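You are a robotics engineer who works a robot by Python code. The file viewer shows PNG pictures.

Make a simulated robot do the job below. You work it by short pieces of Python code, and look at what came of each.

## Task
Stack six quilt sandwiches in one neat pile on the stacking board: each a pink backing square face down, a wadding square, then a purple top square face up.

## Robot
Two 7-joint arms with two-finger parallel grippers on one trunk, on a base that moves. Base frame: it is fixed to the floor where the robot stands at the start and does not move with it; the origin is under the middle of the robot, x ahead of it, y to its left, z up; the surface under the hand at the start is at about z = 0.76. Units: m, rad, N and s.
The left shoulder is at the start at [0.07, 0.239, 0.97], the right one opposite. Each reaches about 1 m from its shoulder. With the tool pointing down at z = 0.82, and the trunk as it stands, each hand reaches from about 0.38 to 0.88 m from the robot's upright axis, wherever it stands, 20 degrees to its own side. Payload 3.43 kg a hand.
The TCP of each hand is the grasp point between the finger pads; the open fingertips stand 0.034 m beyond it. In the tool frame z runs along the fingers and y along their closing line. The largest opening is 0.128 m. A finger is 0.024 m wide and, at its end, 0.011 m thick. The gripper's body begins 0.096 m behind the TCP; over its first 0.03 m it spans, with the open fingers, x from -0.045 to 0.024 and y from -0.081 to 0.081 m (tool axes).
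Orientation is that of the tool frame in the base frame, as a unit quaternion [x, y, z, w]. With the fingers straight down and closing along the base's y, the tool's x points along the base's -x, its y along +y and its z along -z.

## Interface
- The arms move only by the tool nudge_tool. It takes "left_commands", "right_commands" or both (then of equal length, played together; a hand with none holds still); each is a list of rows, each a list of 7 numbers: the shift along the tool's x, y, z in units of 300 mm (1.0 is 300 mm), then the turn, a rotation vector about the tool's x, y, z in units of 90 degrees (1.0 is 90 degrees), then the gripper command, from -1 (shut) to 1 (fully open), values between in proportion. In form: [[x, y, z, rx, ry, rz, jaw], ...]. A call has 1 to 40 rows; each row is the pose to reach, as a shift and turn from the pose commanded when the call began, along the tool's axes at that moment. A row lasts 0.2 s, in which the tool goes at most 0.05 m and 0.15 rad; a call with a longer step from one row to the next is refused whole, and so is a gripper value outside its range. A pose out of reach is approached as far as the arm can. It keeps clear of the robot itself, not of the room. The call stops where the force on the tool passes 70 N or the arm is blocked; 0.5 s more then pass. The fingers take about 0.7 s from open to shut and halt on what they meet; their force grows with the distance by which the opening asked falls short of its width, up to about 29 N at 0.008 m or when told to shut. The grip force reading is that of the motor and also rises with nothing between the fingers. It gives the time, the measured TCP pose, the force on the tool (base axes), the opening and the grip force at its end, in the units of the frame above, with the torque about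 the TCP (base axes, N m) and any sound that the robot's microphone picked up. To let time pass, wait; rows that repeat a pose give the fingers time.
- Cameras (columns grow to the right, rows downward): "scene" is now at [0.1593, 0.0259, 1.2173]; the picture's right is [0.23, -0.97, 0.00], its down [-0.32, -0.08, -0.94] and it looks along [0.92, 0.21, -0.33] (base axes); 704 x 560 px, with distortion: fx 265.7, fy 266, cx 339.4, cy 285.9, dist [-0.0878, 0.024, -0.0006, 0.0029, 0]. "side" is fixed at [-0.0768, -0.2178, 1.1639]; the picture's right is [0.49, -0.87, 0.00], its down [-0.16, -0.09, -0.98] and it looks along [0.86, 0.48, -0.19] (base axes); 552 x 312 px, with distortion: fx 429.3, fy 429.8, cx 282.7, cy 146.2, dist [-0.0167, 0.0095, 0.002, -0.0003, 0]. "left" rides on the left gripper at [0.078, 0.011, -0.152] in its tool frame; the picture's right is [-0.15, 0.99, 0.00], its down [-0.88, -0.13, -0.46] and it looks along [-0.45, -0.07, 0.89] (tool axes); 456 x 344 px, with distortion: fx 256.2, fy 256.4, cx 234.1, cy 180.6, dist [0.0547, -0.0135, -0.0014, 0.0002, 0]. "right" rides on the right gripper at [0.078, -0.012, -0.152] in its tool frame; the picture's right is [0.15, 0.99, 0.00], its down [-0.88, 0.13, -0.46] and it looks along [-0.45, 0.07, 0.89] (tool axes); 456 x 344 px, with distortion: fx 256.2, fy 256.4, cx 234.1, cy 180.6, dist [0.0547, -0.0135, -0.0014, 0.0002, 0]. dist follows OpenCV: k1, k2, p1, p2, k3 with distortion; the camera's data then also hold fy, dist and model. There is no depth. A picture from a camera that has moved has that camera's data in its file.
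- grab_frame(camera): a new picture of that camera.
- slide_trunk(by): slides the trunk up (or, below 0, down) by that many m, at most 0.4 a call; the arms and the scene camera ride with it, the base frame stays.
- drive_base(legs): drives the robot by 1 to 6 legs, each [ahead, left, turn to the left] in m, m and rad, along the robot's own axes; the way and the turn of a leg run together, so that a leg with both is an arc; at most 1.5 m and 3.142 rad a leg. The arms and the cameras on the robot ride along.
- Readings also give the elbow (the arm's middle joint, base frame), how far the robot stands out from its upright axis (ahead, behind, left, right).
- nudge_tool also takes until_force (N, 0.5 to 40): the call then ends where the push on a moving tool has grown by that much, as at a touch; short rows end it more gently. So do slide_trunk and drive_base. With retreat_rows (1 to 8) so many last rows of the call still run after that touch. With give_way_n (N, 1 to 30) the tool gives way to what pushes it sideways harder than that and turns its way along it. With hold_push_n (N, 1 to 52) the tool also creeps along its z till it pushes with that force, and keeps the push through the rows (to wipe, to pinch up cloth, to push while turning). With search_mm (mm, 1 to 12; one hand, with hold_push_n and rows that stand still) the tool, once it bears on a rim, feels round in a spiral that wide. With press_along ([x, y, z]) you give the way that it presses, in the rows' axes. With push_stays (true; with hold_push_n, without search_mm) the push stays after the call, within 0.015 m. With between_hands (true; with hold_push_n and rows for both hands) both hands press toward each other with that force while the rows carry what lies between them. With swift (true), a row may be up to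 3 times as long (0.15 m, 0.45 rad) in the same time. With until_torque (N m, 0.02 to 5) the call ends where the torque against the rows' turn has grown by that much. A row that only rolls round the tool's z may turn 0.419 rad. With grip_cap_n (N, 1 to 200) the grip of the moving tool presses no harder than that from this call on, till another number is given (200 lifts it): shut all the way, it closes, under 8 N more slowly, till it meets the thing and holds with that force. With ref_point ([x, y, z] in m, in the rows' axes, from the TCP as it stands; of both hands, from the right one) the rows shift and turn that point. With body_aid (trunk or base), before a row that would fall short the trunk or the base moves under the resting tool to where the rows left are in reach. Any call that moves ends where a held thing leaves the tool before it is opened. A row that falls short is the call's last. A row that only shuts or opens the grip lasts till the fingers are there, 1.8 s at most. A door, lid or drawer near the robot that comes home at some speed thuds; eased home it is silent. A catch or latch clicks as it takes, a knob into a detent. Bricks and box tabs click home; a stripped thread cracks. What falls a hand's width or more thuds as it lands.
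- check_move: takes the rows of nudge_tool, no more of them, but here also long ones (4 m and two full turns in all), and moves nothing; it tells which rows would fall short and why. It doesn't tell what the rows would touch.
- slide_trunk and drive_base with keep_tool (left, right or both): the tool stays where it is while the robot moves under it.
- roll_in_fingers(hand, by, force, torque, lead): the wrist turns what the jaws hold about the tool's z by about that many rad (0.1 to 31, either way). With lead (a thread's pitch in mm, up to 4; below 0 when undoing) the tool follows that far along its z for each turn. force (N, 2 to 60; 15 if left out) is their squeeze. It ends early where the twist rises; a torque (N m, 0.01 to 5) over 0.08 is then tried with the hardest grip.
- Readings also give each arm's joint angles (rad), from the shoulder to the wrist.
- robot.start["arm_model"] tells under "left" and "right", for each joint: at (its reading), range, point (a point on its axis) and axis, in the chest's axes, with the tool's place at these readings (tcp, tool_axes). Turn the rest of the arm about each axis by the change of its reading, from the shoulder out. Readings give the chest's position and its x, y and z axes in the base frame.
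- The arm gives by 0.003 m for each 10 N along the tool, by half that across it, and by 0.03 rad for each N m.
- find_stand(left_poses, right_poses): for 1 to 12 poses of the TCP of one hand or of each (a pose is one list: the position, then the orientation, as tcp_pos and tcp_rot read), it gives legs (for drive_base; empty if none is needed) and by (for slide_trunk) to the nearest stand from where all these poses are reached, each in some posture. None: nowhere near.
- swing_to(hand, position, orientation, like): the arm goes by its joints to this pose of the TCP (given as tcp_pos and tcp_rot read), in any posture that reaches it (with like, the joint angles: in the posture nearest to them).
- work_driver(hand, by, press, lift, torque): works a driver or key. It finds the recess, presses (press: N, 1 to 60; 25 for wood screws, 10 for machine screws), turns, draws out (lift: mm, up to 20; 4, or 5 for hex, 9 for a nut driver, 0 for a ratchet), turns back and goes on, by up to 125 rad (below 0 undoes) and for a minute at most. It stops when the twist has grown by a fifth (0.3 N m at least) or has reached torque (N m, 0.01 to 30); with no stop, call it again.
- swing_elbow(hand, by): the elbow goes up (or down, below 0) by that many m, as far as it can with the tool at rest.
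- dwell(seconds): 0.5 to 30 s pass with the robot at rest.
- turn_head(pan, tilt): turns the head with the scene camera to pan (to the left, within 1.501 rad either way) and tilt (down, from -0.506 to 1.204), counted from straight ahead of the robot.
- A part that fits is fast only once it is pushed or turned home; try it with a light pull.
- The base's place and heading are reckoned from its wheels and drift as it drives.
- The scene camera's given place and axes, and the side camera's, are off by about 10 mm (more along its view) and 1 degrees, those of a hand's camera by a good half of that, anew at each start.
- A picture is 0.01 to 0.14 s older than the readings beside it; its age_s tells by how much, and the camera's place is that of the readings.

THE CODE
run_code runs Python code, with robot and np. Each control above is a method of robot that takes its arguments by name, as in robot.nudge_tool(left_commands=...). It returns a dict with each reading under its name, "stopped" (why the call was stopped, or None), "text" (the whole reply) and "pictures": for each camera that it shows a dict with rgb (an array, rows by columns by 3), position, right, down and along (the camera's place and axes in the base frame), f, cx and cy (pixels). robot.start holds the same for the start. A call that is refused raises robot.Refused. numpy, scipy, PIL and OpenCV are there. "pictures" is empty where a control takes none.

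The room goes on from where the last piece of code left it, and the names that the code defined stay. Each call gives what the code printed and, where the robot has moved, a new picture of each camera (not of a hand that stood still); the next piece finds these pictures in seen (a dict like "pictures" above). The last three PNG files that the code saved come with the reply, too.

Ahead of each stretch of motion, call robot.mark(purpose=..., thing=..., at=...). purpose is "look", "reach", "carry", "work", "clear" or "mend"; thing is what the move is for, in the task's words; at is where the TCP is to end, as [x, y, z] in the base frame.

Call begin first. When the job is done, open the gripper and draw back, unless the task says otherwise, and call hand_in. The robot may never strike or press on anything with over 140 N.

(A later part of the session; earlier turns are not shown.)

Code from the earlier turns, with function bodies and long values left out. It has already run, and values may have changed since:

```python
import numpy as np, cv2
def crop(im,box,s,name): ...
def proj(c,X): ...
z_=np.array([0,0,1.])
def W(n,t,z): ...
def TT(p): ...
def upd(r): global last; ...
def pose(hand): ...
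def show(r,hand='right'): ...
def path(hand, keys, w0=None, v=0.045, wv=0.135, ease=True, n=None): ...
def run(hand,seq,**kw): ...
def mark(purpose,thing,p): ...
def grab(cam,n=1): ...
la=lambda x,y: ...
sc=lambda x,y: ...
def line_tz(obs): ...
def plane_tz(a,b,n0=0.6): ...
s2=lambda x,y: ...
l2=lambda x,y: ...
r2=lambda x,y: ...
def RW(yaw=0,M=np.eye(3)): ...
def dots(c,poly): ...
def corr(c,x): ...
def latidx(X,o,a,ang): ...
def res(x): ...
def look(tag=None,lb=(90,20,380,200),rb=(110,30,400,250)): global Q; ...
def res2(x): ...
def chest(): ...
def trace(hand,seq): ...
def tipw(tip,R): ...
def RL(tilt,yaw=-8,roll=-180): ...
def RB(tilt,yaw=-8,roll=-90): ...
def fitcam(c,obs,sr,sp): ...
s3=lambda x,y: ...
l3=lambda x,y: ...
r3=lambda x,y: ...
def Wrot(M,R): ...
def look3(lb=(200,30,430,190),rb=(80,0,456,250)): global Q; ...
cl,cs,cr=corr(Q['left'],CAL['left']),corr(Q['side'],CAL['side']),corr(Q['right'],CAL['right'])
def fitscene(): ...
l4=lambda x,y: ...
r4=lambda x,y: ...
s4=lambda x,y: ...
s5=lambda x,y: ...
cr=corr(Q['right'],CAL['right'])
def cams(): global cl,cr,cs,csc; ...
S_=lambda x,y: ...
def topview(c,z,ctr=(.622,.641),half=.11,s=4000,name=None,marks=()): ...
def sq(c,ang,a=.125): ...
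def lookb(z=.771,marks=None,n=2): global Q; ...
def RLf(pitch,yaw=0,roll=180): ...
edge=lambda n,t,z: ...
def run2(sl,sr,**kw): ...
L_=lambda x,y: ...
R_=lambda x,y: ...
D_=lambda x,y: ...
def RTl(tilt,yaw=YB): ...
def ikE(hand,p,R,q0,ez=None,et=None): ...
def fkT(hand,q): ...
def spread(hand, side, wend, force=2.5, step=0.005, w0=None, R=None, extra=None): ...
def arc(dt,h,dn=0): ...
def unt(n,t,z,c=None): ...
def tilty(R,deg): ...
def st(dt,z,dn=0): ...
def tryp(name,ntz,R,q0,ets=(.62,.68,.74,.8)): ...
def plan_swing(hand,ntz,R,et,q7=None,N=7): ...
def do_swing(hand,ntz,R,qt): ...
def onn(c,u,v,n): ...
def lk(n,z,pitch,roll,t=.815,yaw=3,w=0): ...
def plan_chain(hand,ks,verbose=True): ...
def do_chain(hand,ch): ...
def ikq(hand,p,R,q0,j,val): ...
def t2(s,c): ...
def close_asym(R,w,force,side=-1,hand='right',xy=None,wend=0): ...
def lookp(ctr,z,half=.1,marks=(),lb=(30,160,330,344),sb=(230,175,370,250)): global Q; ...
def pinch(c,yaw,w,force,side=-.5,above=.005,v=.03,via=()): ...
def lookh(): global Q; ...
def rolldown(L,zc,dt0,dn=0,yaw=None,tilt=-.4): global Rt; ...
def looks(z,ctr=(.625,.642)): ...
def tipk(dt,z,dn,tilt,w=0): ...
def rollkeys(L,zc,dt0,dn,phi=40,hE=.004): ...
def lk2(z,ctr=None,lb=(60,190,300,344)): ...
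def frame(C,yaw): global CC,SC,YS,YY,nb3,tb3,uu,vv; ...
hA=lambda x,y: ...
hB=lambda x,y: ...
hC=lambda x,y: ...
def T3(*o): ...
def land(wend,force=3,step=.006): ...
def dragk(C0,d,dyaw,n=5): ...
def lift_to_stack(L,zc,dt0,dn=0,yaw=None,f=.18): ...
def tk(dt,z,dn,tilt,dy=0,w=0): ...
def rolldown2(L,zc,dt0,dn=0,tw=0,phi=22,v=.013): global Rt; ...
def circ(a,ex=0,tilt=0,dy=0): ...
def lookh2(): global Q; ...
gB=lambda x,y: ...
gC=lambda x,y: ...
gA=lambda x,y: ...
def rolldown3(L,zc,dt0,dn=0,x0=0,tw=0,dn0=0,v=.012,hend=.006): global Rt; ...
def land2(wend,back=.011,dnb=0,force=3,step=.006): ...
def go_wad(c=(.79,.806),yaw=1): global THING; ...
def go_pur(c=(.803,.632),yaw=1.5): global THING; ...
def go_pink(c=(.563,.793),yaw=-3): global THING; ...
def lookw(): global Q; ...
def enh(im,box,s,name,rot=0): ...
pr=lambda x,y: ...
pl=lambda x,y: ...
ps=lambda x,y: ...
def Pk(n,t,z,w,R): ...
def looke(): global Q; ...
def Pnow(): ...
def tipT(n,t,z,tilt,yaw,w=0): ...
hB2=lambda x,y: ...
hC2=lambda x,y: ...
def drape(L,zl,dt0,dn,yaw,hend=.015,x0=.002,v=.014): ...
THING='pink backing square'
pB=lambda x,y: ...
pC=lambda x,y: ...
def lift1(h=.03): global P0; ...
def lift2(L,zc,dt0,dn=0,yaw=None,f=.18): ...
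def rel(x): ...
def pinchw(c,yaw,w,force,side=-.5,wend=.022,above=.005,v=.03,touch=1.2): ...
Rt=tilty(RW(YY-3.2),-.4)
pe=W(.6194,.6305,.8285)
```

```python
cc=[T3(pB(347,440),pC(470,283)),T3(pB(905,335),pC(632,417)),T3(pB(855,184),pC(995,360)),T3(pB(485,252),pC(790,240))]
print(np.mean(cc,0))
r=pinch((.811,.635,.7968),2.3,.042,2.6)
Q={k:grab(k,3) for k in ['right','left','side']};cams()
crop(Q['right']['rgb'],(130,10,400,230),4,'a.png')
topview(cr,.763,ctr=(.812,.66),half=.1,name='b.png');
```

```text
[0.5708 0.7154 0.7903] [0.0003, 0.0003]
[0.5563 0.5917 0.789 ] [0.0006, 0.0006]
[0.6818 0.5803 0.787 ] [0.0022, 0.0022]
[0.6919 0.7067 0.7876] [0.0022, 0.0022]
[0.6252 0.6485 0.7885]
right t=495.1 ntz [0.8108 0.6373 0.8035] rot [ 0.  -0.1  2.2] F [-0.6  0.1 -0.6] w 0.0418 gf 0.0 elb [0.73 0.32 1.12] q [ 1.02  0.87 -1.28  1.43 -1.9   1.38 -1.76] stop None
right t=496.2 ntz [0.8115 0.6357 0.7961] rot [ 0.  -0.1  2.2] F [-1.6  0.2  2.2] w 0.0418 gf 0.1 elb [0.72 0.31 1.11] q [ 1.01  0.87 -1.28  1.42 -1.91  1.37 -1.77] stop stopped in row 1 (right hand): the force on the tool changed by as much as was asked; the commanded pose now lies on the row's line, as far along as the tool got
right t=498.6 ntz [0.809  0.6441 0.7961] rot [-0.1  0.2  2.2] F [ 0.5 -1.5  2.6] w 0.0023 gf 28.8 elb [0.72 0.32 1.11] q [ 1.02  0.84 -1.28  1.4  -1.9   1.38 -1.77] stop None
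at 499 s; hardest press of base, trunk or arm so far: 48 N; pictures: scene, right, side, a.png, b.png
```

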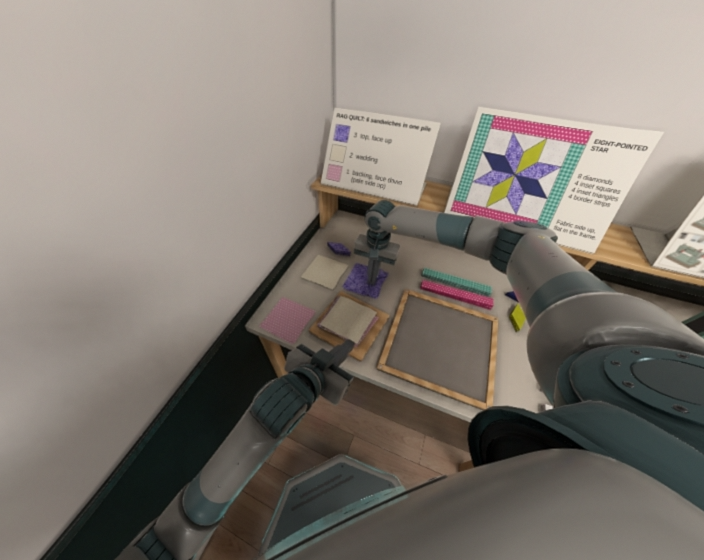

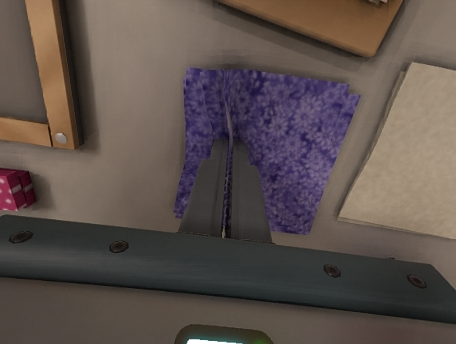

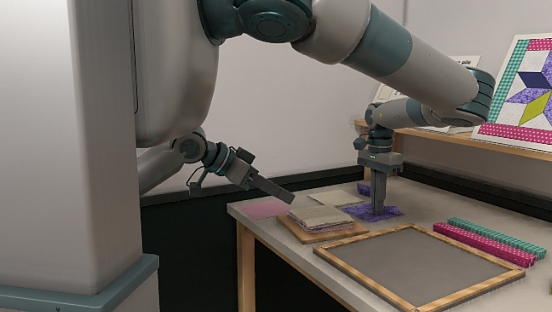

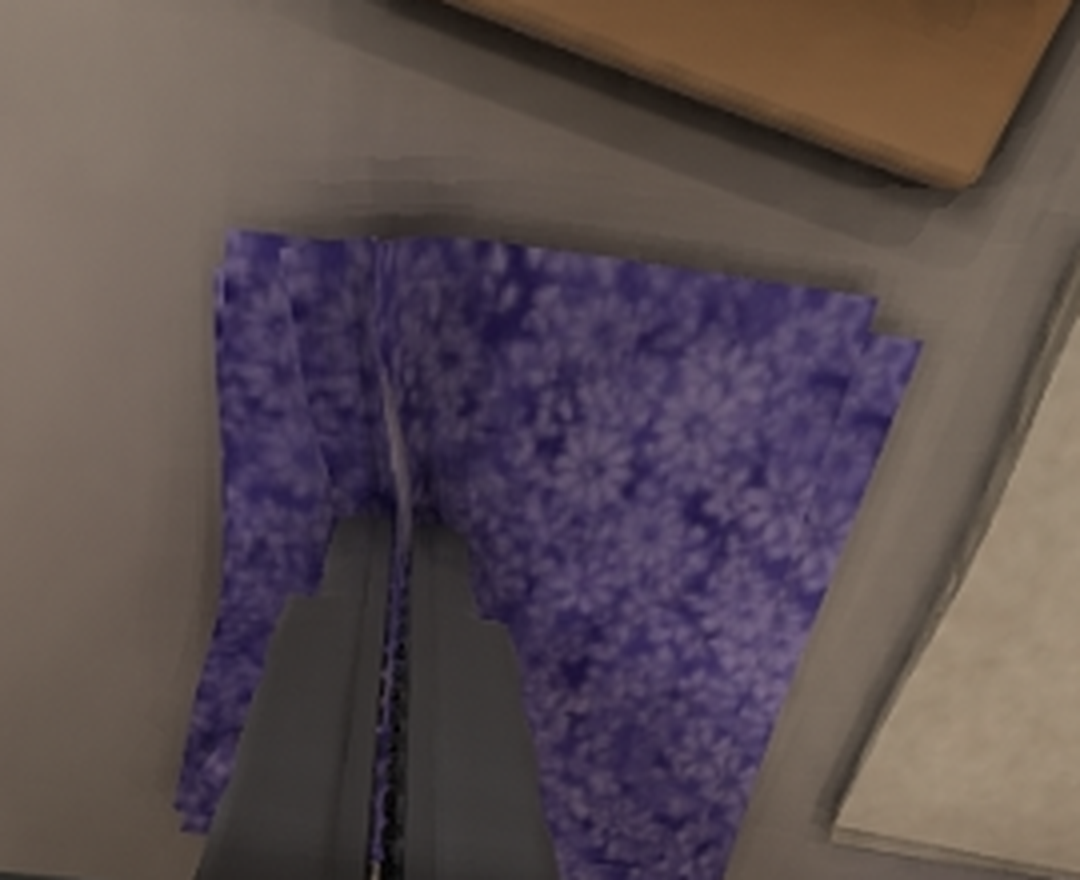

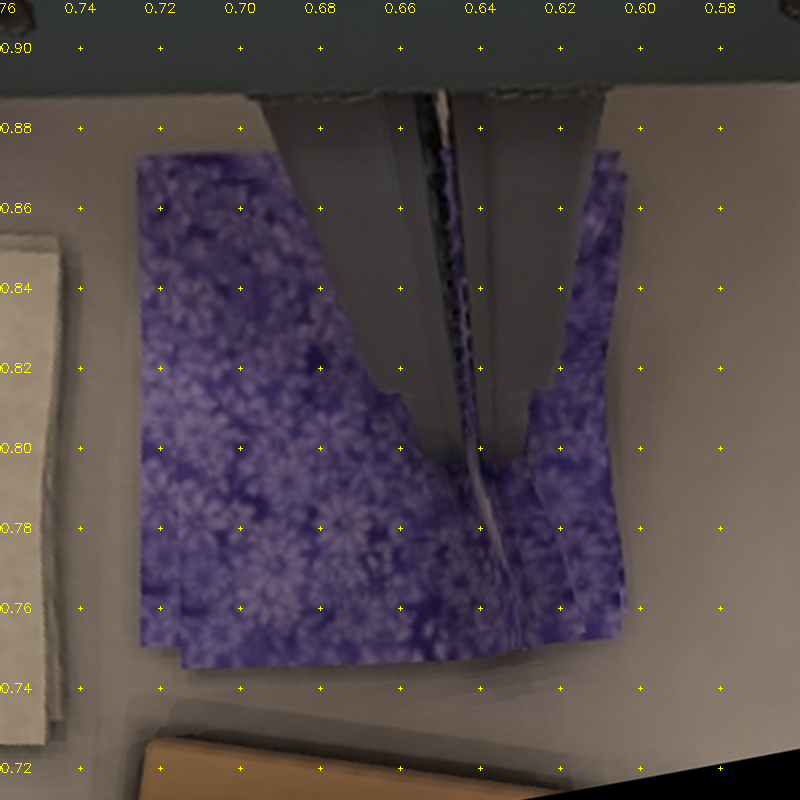

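```python
frame((.623,.649),-5.3);zc=.8235;L=.074;dt0=.0615-.007;dn=0
r=lift_to_stack(L+.002,zc,dt0-.002,dn,YY);lookh()
```

```text
right t=501.5 ntz [0.6293 0.7021 0.9102] rot [ 0.1 -0.3 -5.2] F [-0.6 -0.  -0.3] w 0.0023 gf 29.4 elb [0.72 0.38 1.13] q [ 1.12  0.74 -1.26  1.89 -1.89  1.67 -1.09] stop None
at 502 s; hardest press of base, trunk or arm so far: 48 N; pictures: scene, right, side, a.png, b.png, c.png
```

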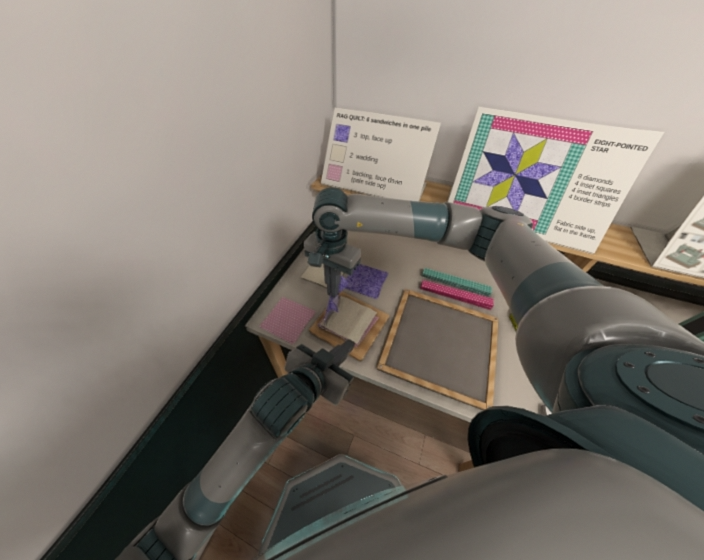

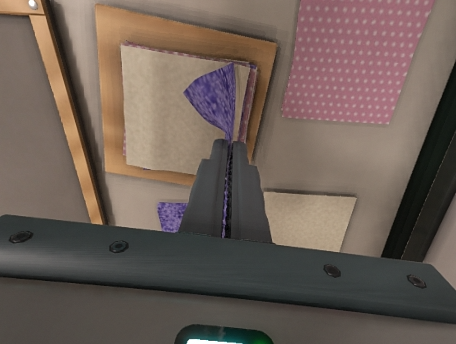

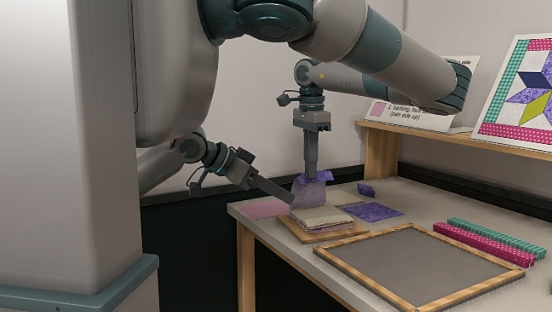

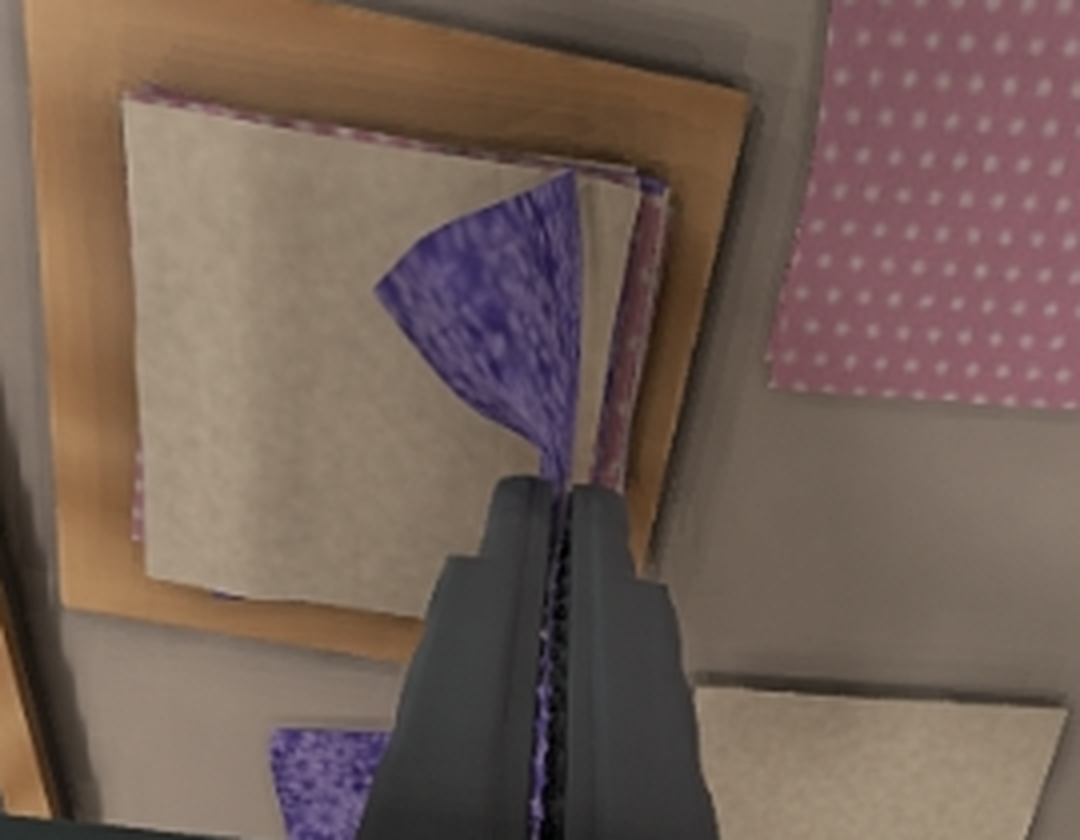

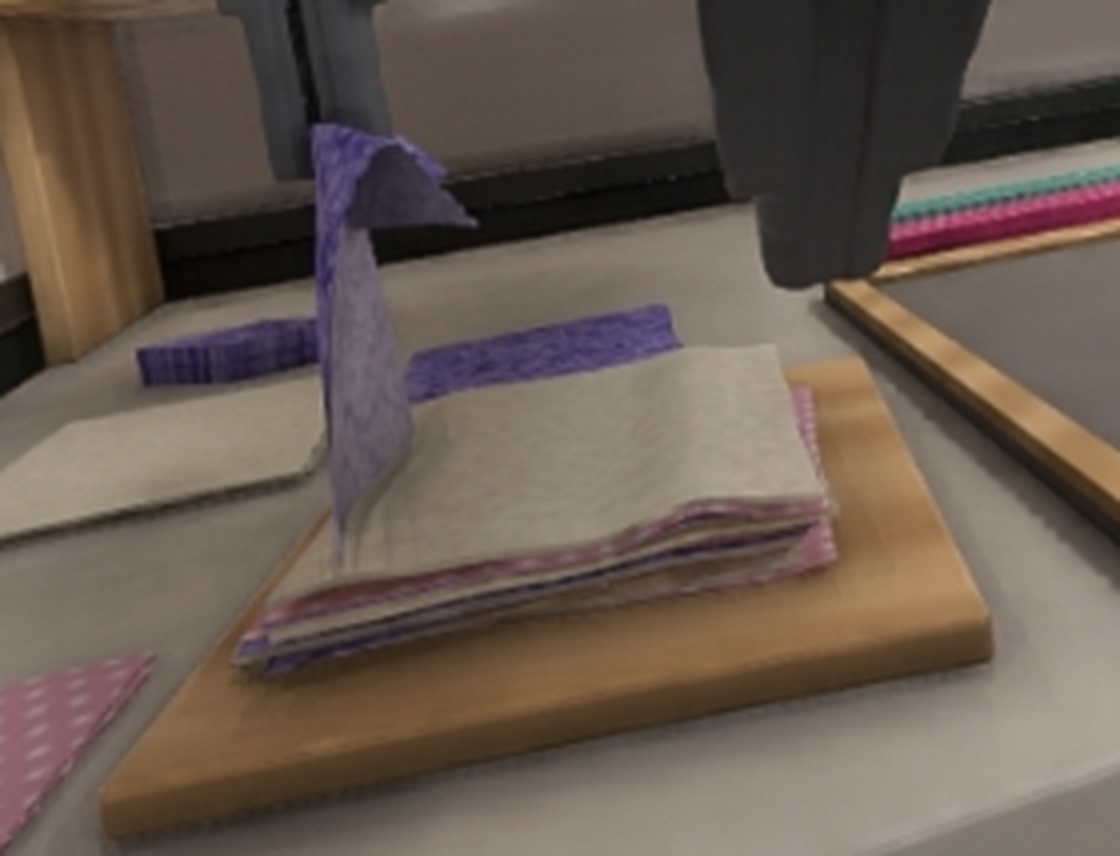

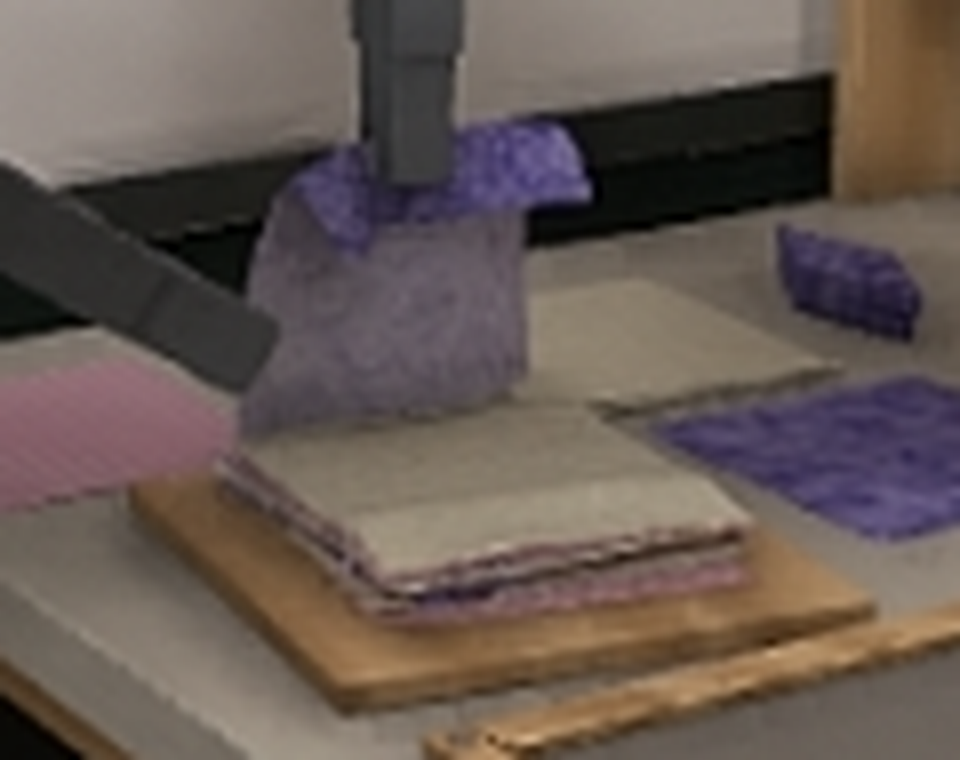

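```python
a=T3(hA(573,170),hB(337,565),hC(240,437));print(rel(a),'hand',rel(TT(pose('right')[0])))
for (x,y) in [(525,378),(500,398),(440,410),(380,415)]:
  for n_ in (.63,.65,.67,.68,.69,.70):
    X=onn(cs,*hC(x,y)[1:],n_);u,v=proj(cl,W(*X))[0]
    if .78<X[2]<.81: print((x,y),rel(X),((455-u+.5-20)*4).round(),((343-v+.5-130)*4).round())
print('flap');print(rel(T3(hA(373,288),hB(478,222),hC(360,250))));print(rel(T3(hB(447,172),hC(593,200))))
Q={k:grab(k,5) for k in ['right','left','side']};cams()
enh(Q['left']['rgb'],(80,150,150,290),8,'b.png',180);enh(Q['side']['rgb'],(280,165,345,220),16,'c.png')
```

```text
[0.5672 0.7004 0.7966] [0.0007, 0.0011, 0.0011]
(np.float64(-0.0603), np.float64(0.0461), np.float64(0.7966)) hand (np.float64(0.0014), np.float64(0.0534), np.float64(0.9102))
(525, 378) (np.float64(0.043), np.float64(0.045), np.float64(0.8019)) 444.0 386.0
(525, 378) (np.float64(0.0516), np.float64(0.0606), np.float64(0.7959)) 403.0 404.0
(525, 378) (np.float64(0.0602), np.float64(0.0762), np.float64(0.79)) 365.0 422.0
(525, 378) (np.float64(0.0688), np.float64(0.0918), np.float64(0.784)) 327.0 439.0
(500, 398) (np.float64(0.0245), np.float64(0.0283), np.float64(0.8028)) 486.0 392.0
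(500, 398) (np.float64(0.0416), np.float64(0.06), np.float64(0.7905)) 400.0 431.0
(500, 398) (np.float64(0.0502), np.float64(0.0759), np.float64(0.7844)) 359.0 449.0
(440, 410) (np.float64(0.0041), np.float64(0.0317), np.float64(0.8008)) 461.0 425.0
(440, 410) (np.float64(0.0211), np.float64(0.0646), np.float64(0.788)) 366.0 468.0
(380, 415) (np.float64(0.0006), np.float64(0.069), np.float64(0.7881)) 326.0 501.0
flap
[0.5876 0.6627 0.8639] [0.0026, 0.002, 0.0026]
(np.float64(-0.0365), np.float64(0.0104), np.float64(0.8639))
[0.6901 0.6798 0.8653] [0.0025, 0.0025]
(np.float64(0.0639), np.float64(0.0368), np.float64(0.8653))
at 502 s; hardest press of base, trunk or arm so far: 48 N; pictures: b.png, c.png
```

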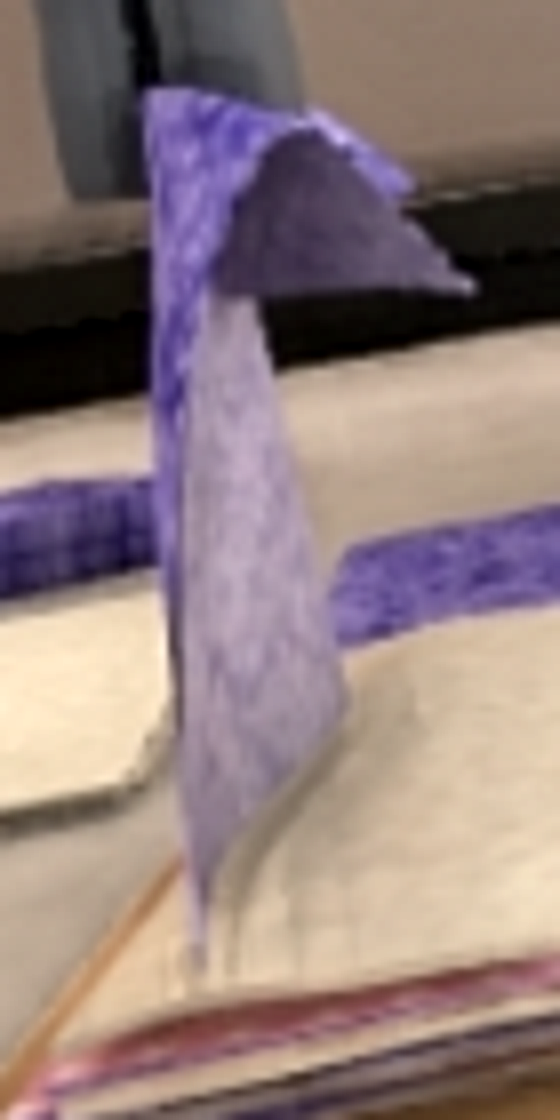

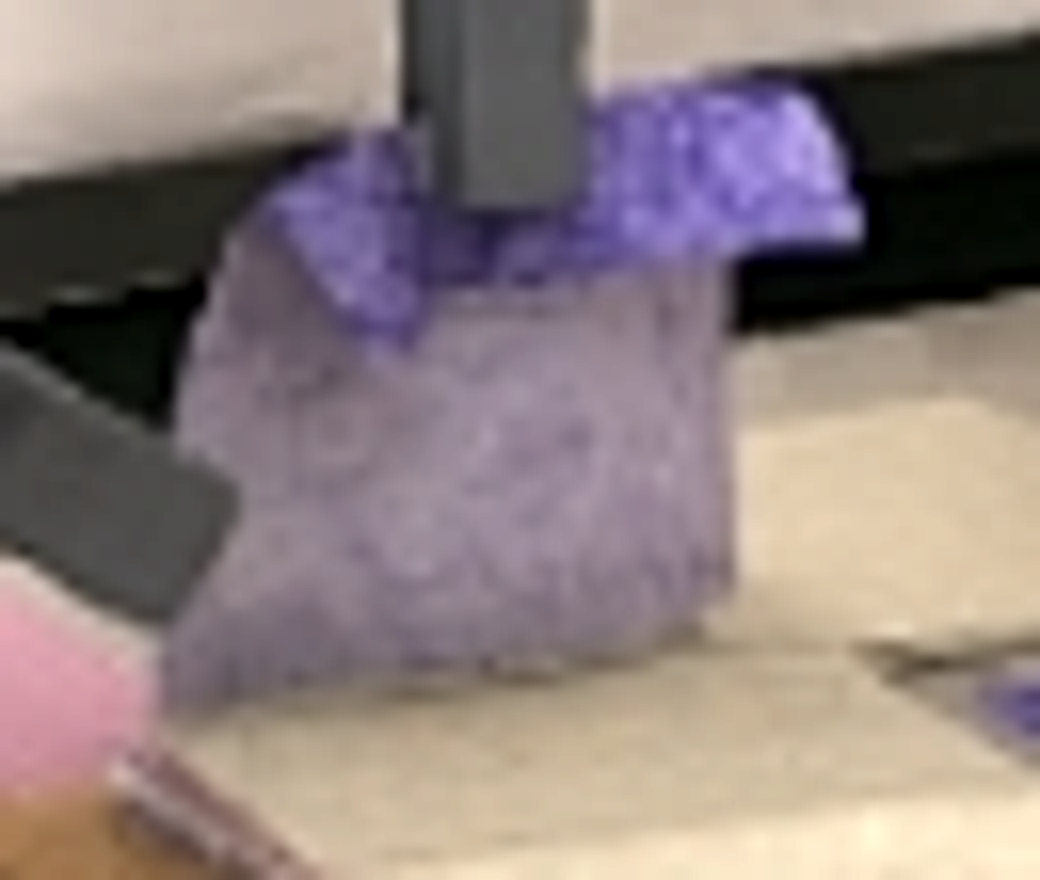

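```python
r=rolldown3(L,zc+.002,dt0,.001,x0=0,tw=-3.5,dn0=0,hend=.004);lk2(.792)
```

```text
right t=504.5 ntz [0.6215 0.6276 0.8332] rot [ 0.   0.3 -5.3] F [0.3 0.7 3.4] w 0.0023 gf 29.8 elb [0.72 0.3  1.1 ] q [ 0.96  0.87 -1.31  2.   -2.01  1.53 -1.09] stop None
at 505 s; hardest press of base, trunk or arm so far: 48 N; pictures: scene, right, side, a.png, b.png, c.png
```

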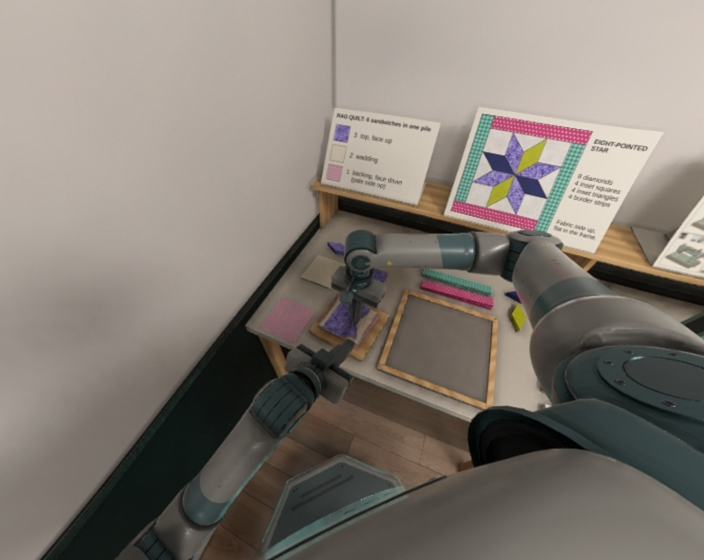

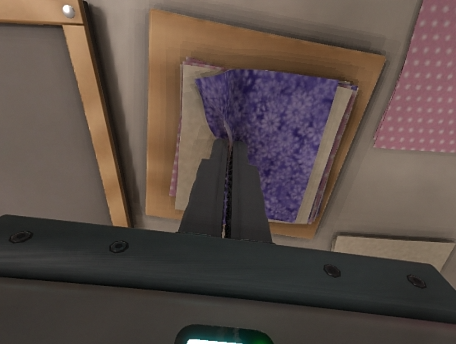

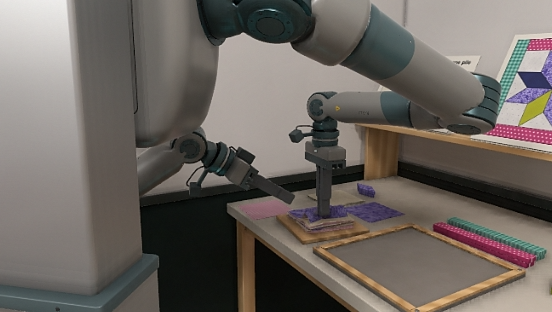

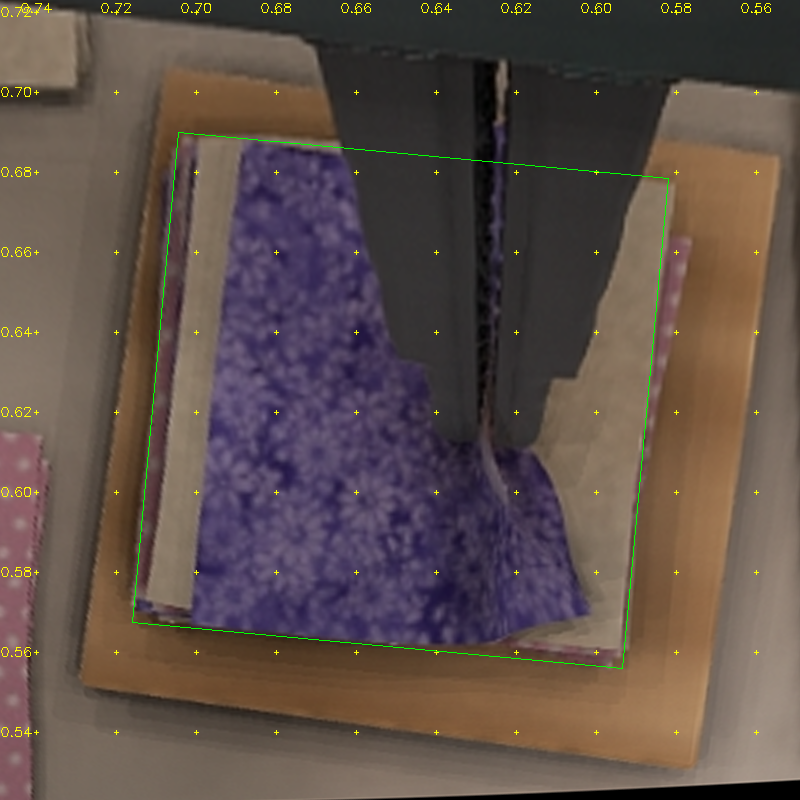

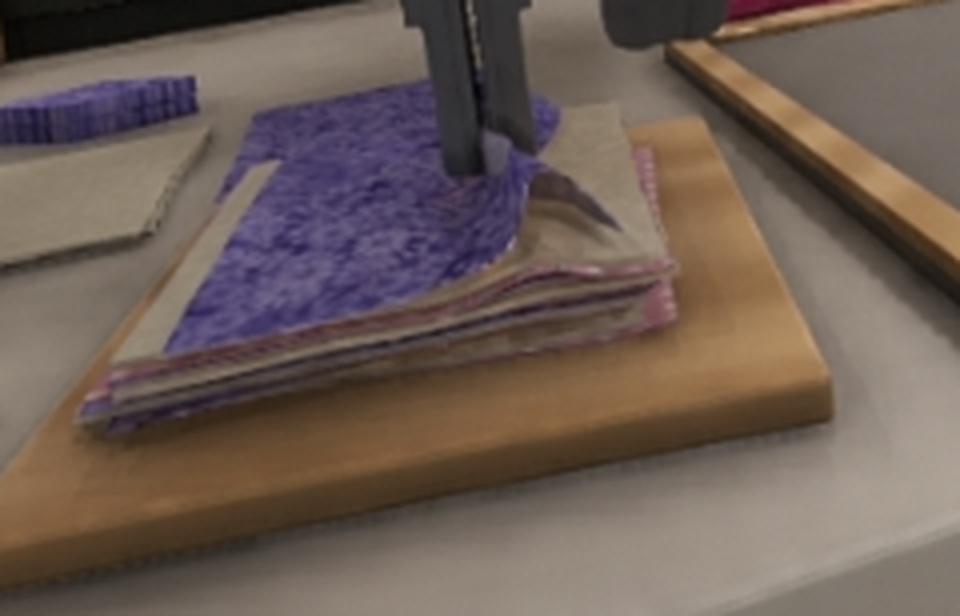

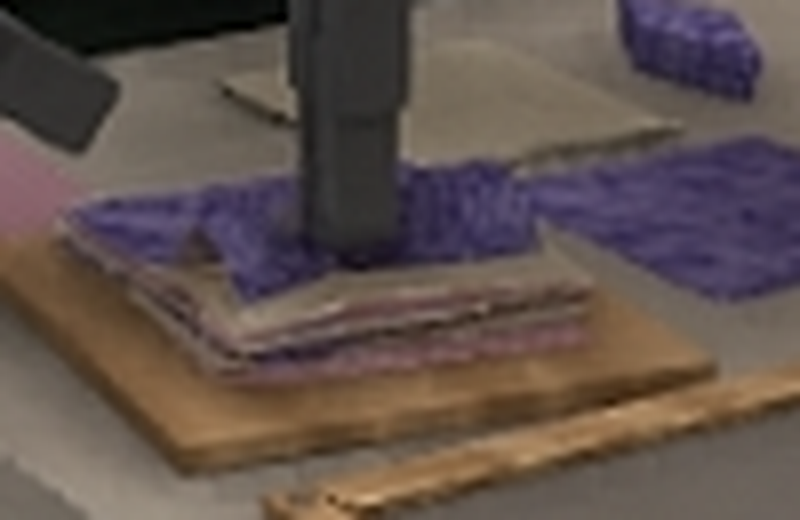

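```python
Q={k:grab(k,6) for k in ['right','left','side']};cams()
enh(Q['left']['rgb'],(150,200,240,275),12,'b.png',180);enh(Q['side']['rgb'],(295,198,360,238),16,'c.png');enh(Q['right']['rgb'],(180,60,300,170),9,'a.png')
r=upd(robot.dwell(seconds=.5));show(r)
```

```text
right t=505.0 ntz [0.6215 0.6288 0.8314] rot [ 0.   0.3 -5.3] F [0.2 1.  1.8] w 0.0023 gf 28.8 elb [0.72 0.3  1.1 ] q [ 0.96  0.87 -1.31  2.   -2.01  1.52 -1.09] stop None
at 505 s; hardest press of base, trunk or arm so far: 48 N; pictures: scene, side, b.png, c.png, a.png
```

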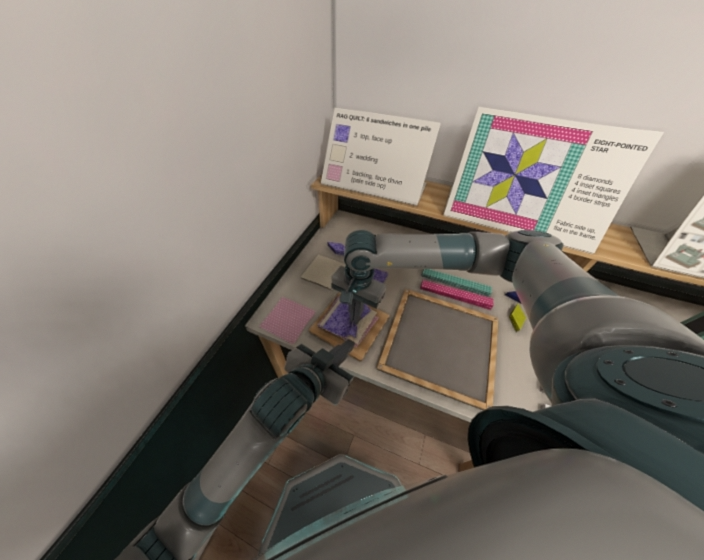

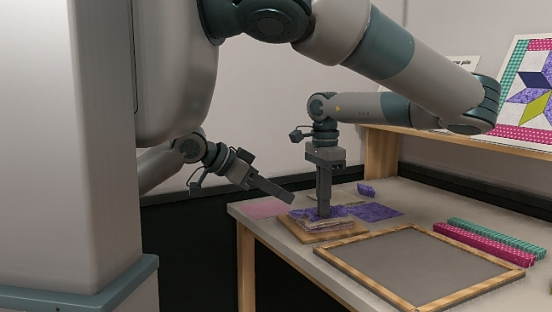

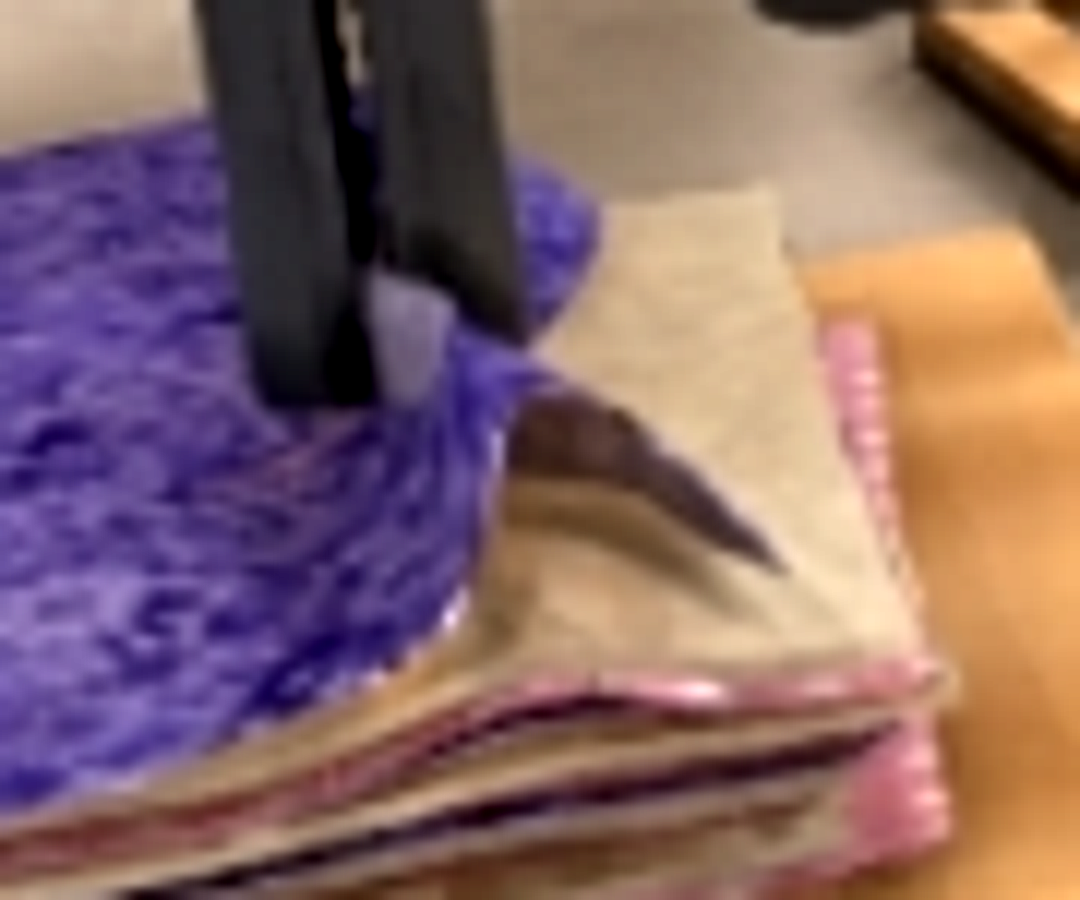

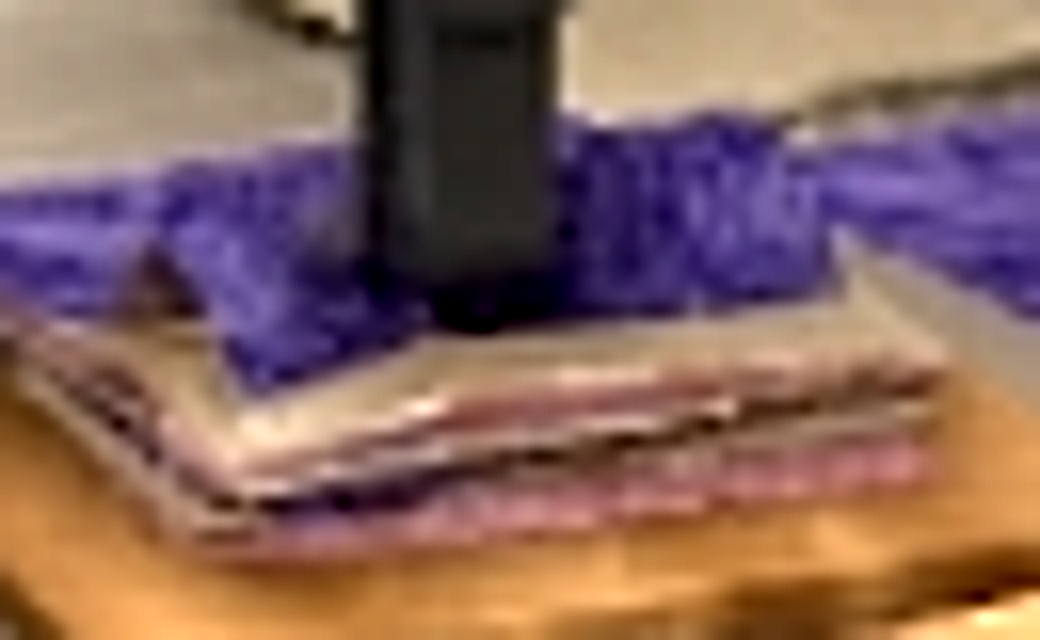

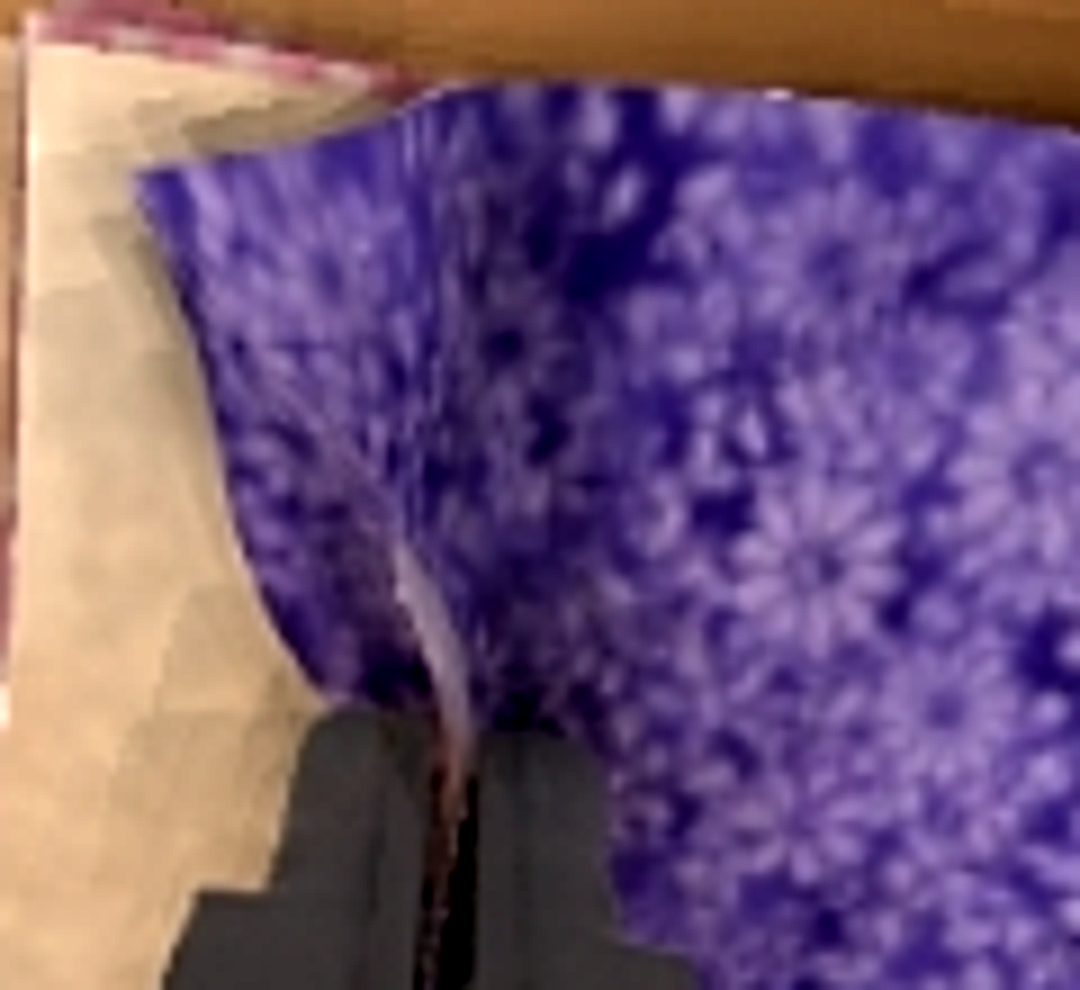

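```python
p,R=pose('right');mark('work',THING,p-z_*.008)
r=run('right',[(p+z_*.0005,Rt,.004),(p+z_*.0005,Rt,.008),(p,Rt,.011),(p-z_*.001,Rt,.011)])
p,R=pose('right')
r=run('right',[(p-z_*.012,Rt,.011)],until_force=1.5)
lk2(.792)
enh(Q['left']['rgb'],(150,200,240,275),12,'b.png',180)
```

```text
right t=511.0 ntz [0.6224 0.6286 0.83  ] rot [-0.9 -0.  -5.4] F [0.6 0.  0.1] w 0.0113 gf 0.0 elb [0.72 0.31 1.1 ] q [ 0.96  0.86 -1.32  1.99 -2.01  1.54 -1.08] stop None
right t=512.2 ntz [0.6205 0.6291 0.8248] rot [-0.3 -0.3 -5.3] F [-0.3  0.3  1.4] w 0.0114 gf 0.7 elb [0.72 0.31 1.1 ] q [ 0.95  0.86 -1.32  1.99 -2.03  1.52 -1.08] stop stopped in row 1 (right hand): the force on the tool changed by as much as was asked; the commanded pose now lies on the row's line, as far along as the tool got
at 512 s; hardest press of base, trunk or arm so far: 48 N; pictures: scene, right, side, a.png, c.png, b.png
```

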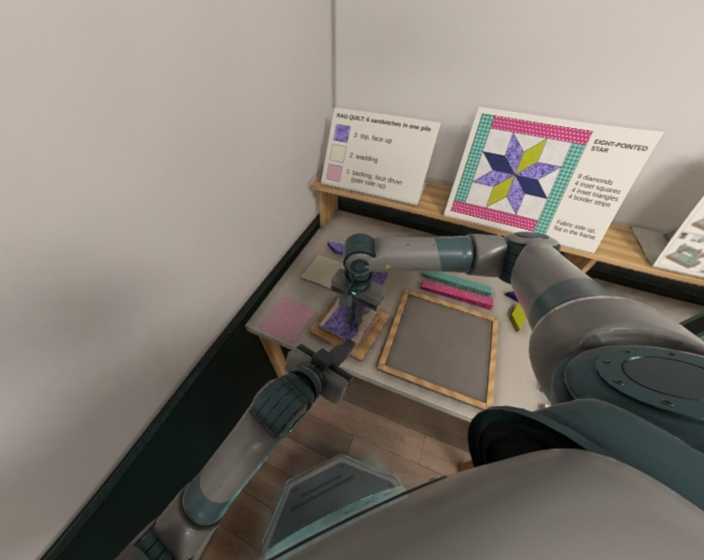

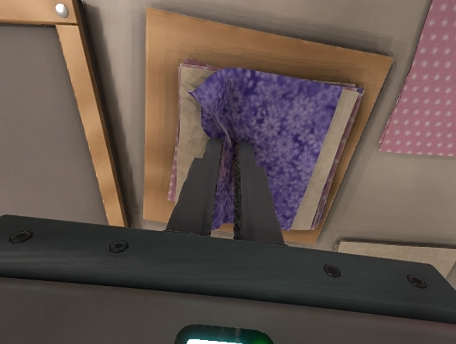

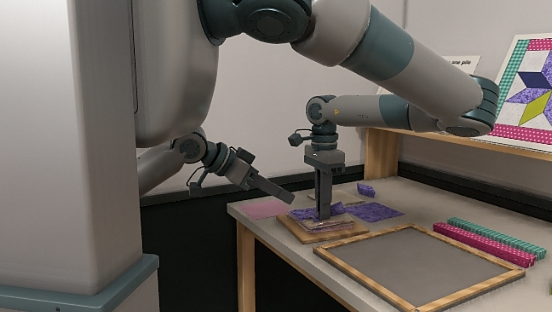

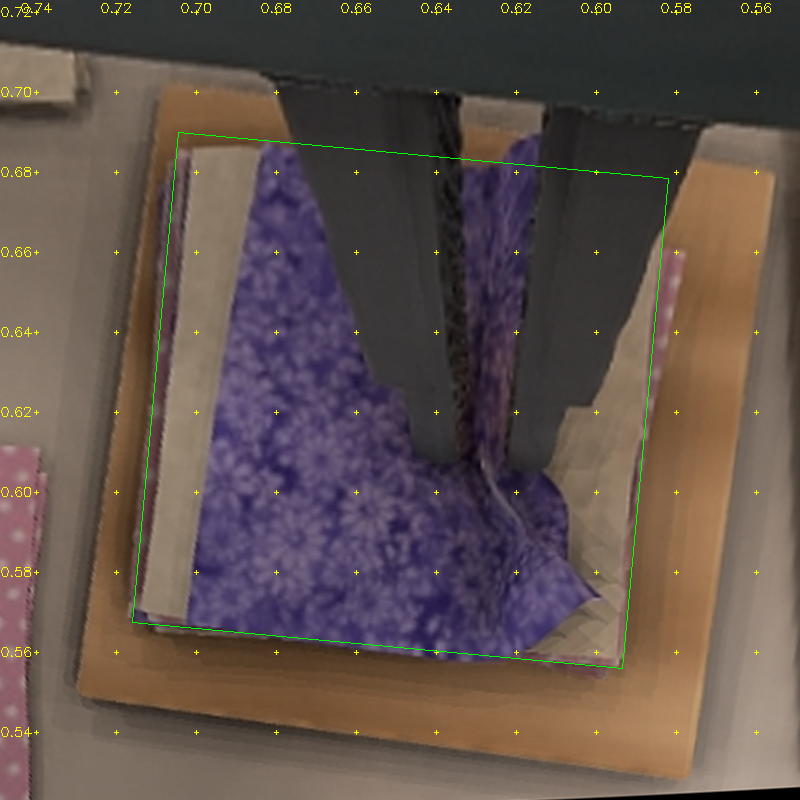

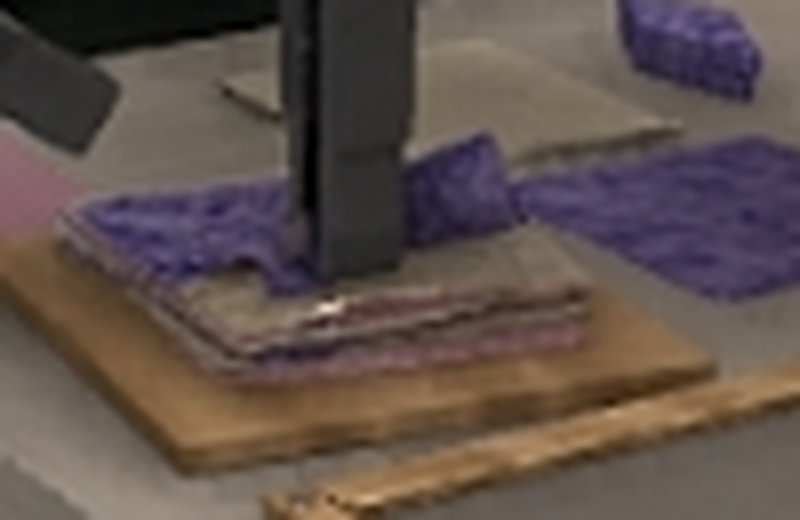

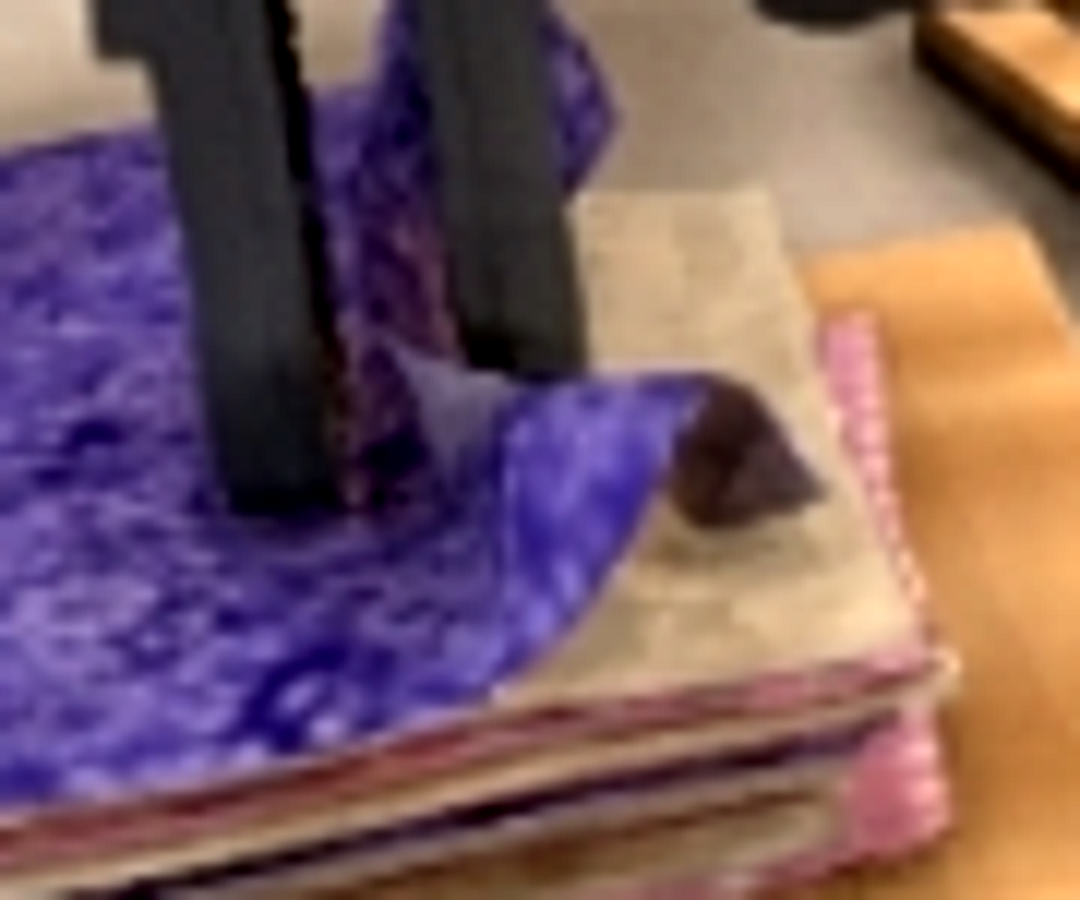

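```python
r=spread('right',-.3,.048,force=3,step=.005,R=Rt)
lk2(.792)
```

```text
right t=519.5 ntz [0.6199 0.6234 0.823 ] rot [-0.5 -0.  -5.1] F [ 0.2 -0.6  0.8] w 0.0483 gf 0.1 elb [0.72 0.3  1.1 ] q [ 0.94  0.87 -1.32  2.   -2.02  1.52 -1.09] stop None
at 520 s; hardest press of base, trunk or arm so far: 48 N; pictures: scene, right, side, a.png, b.png, c.png
```

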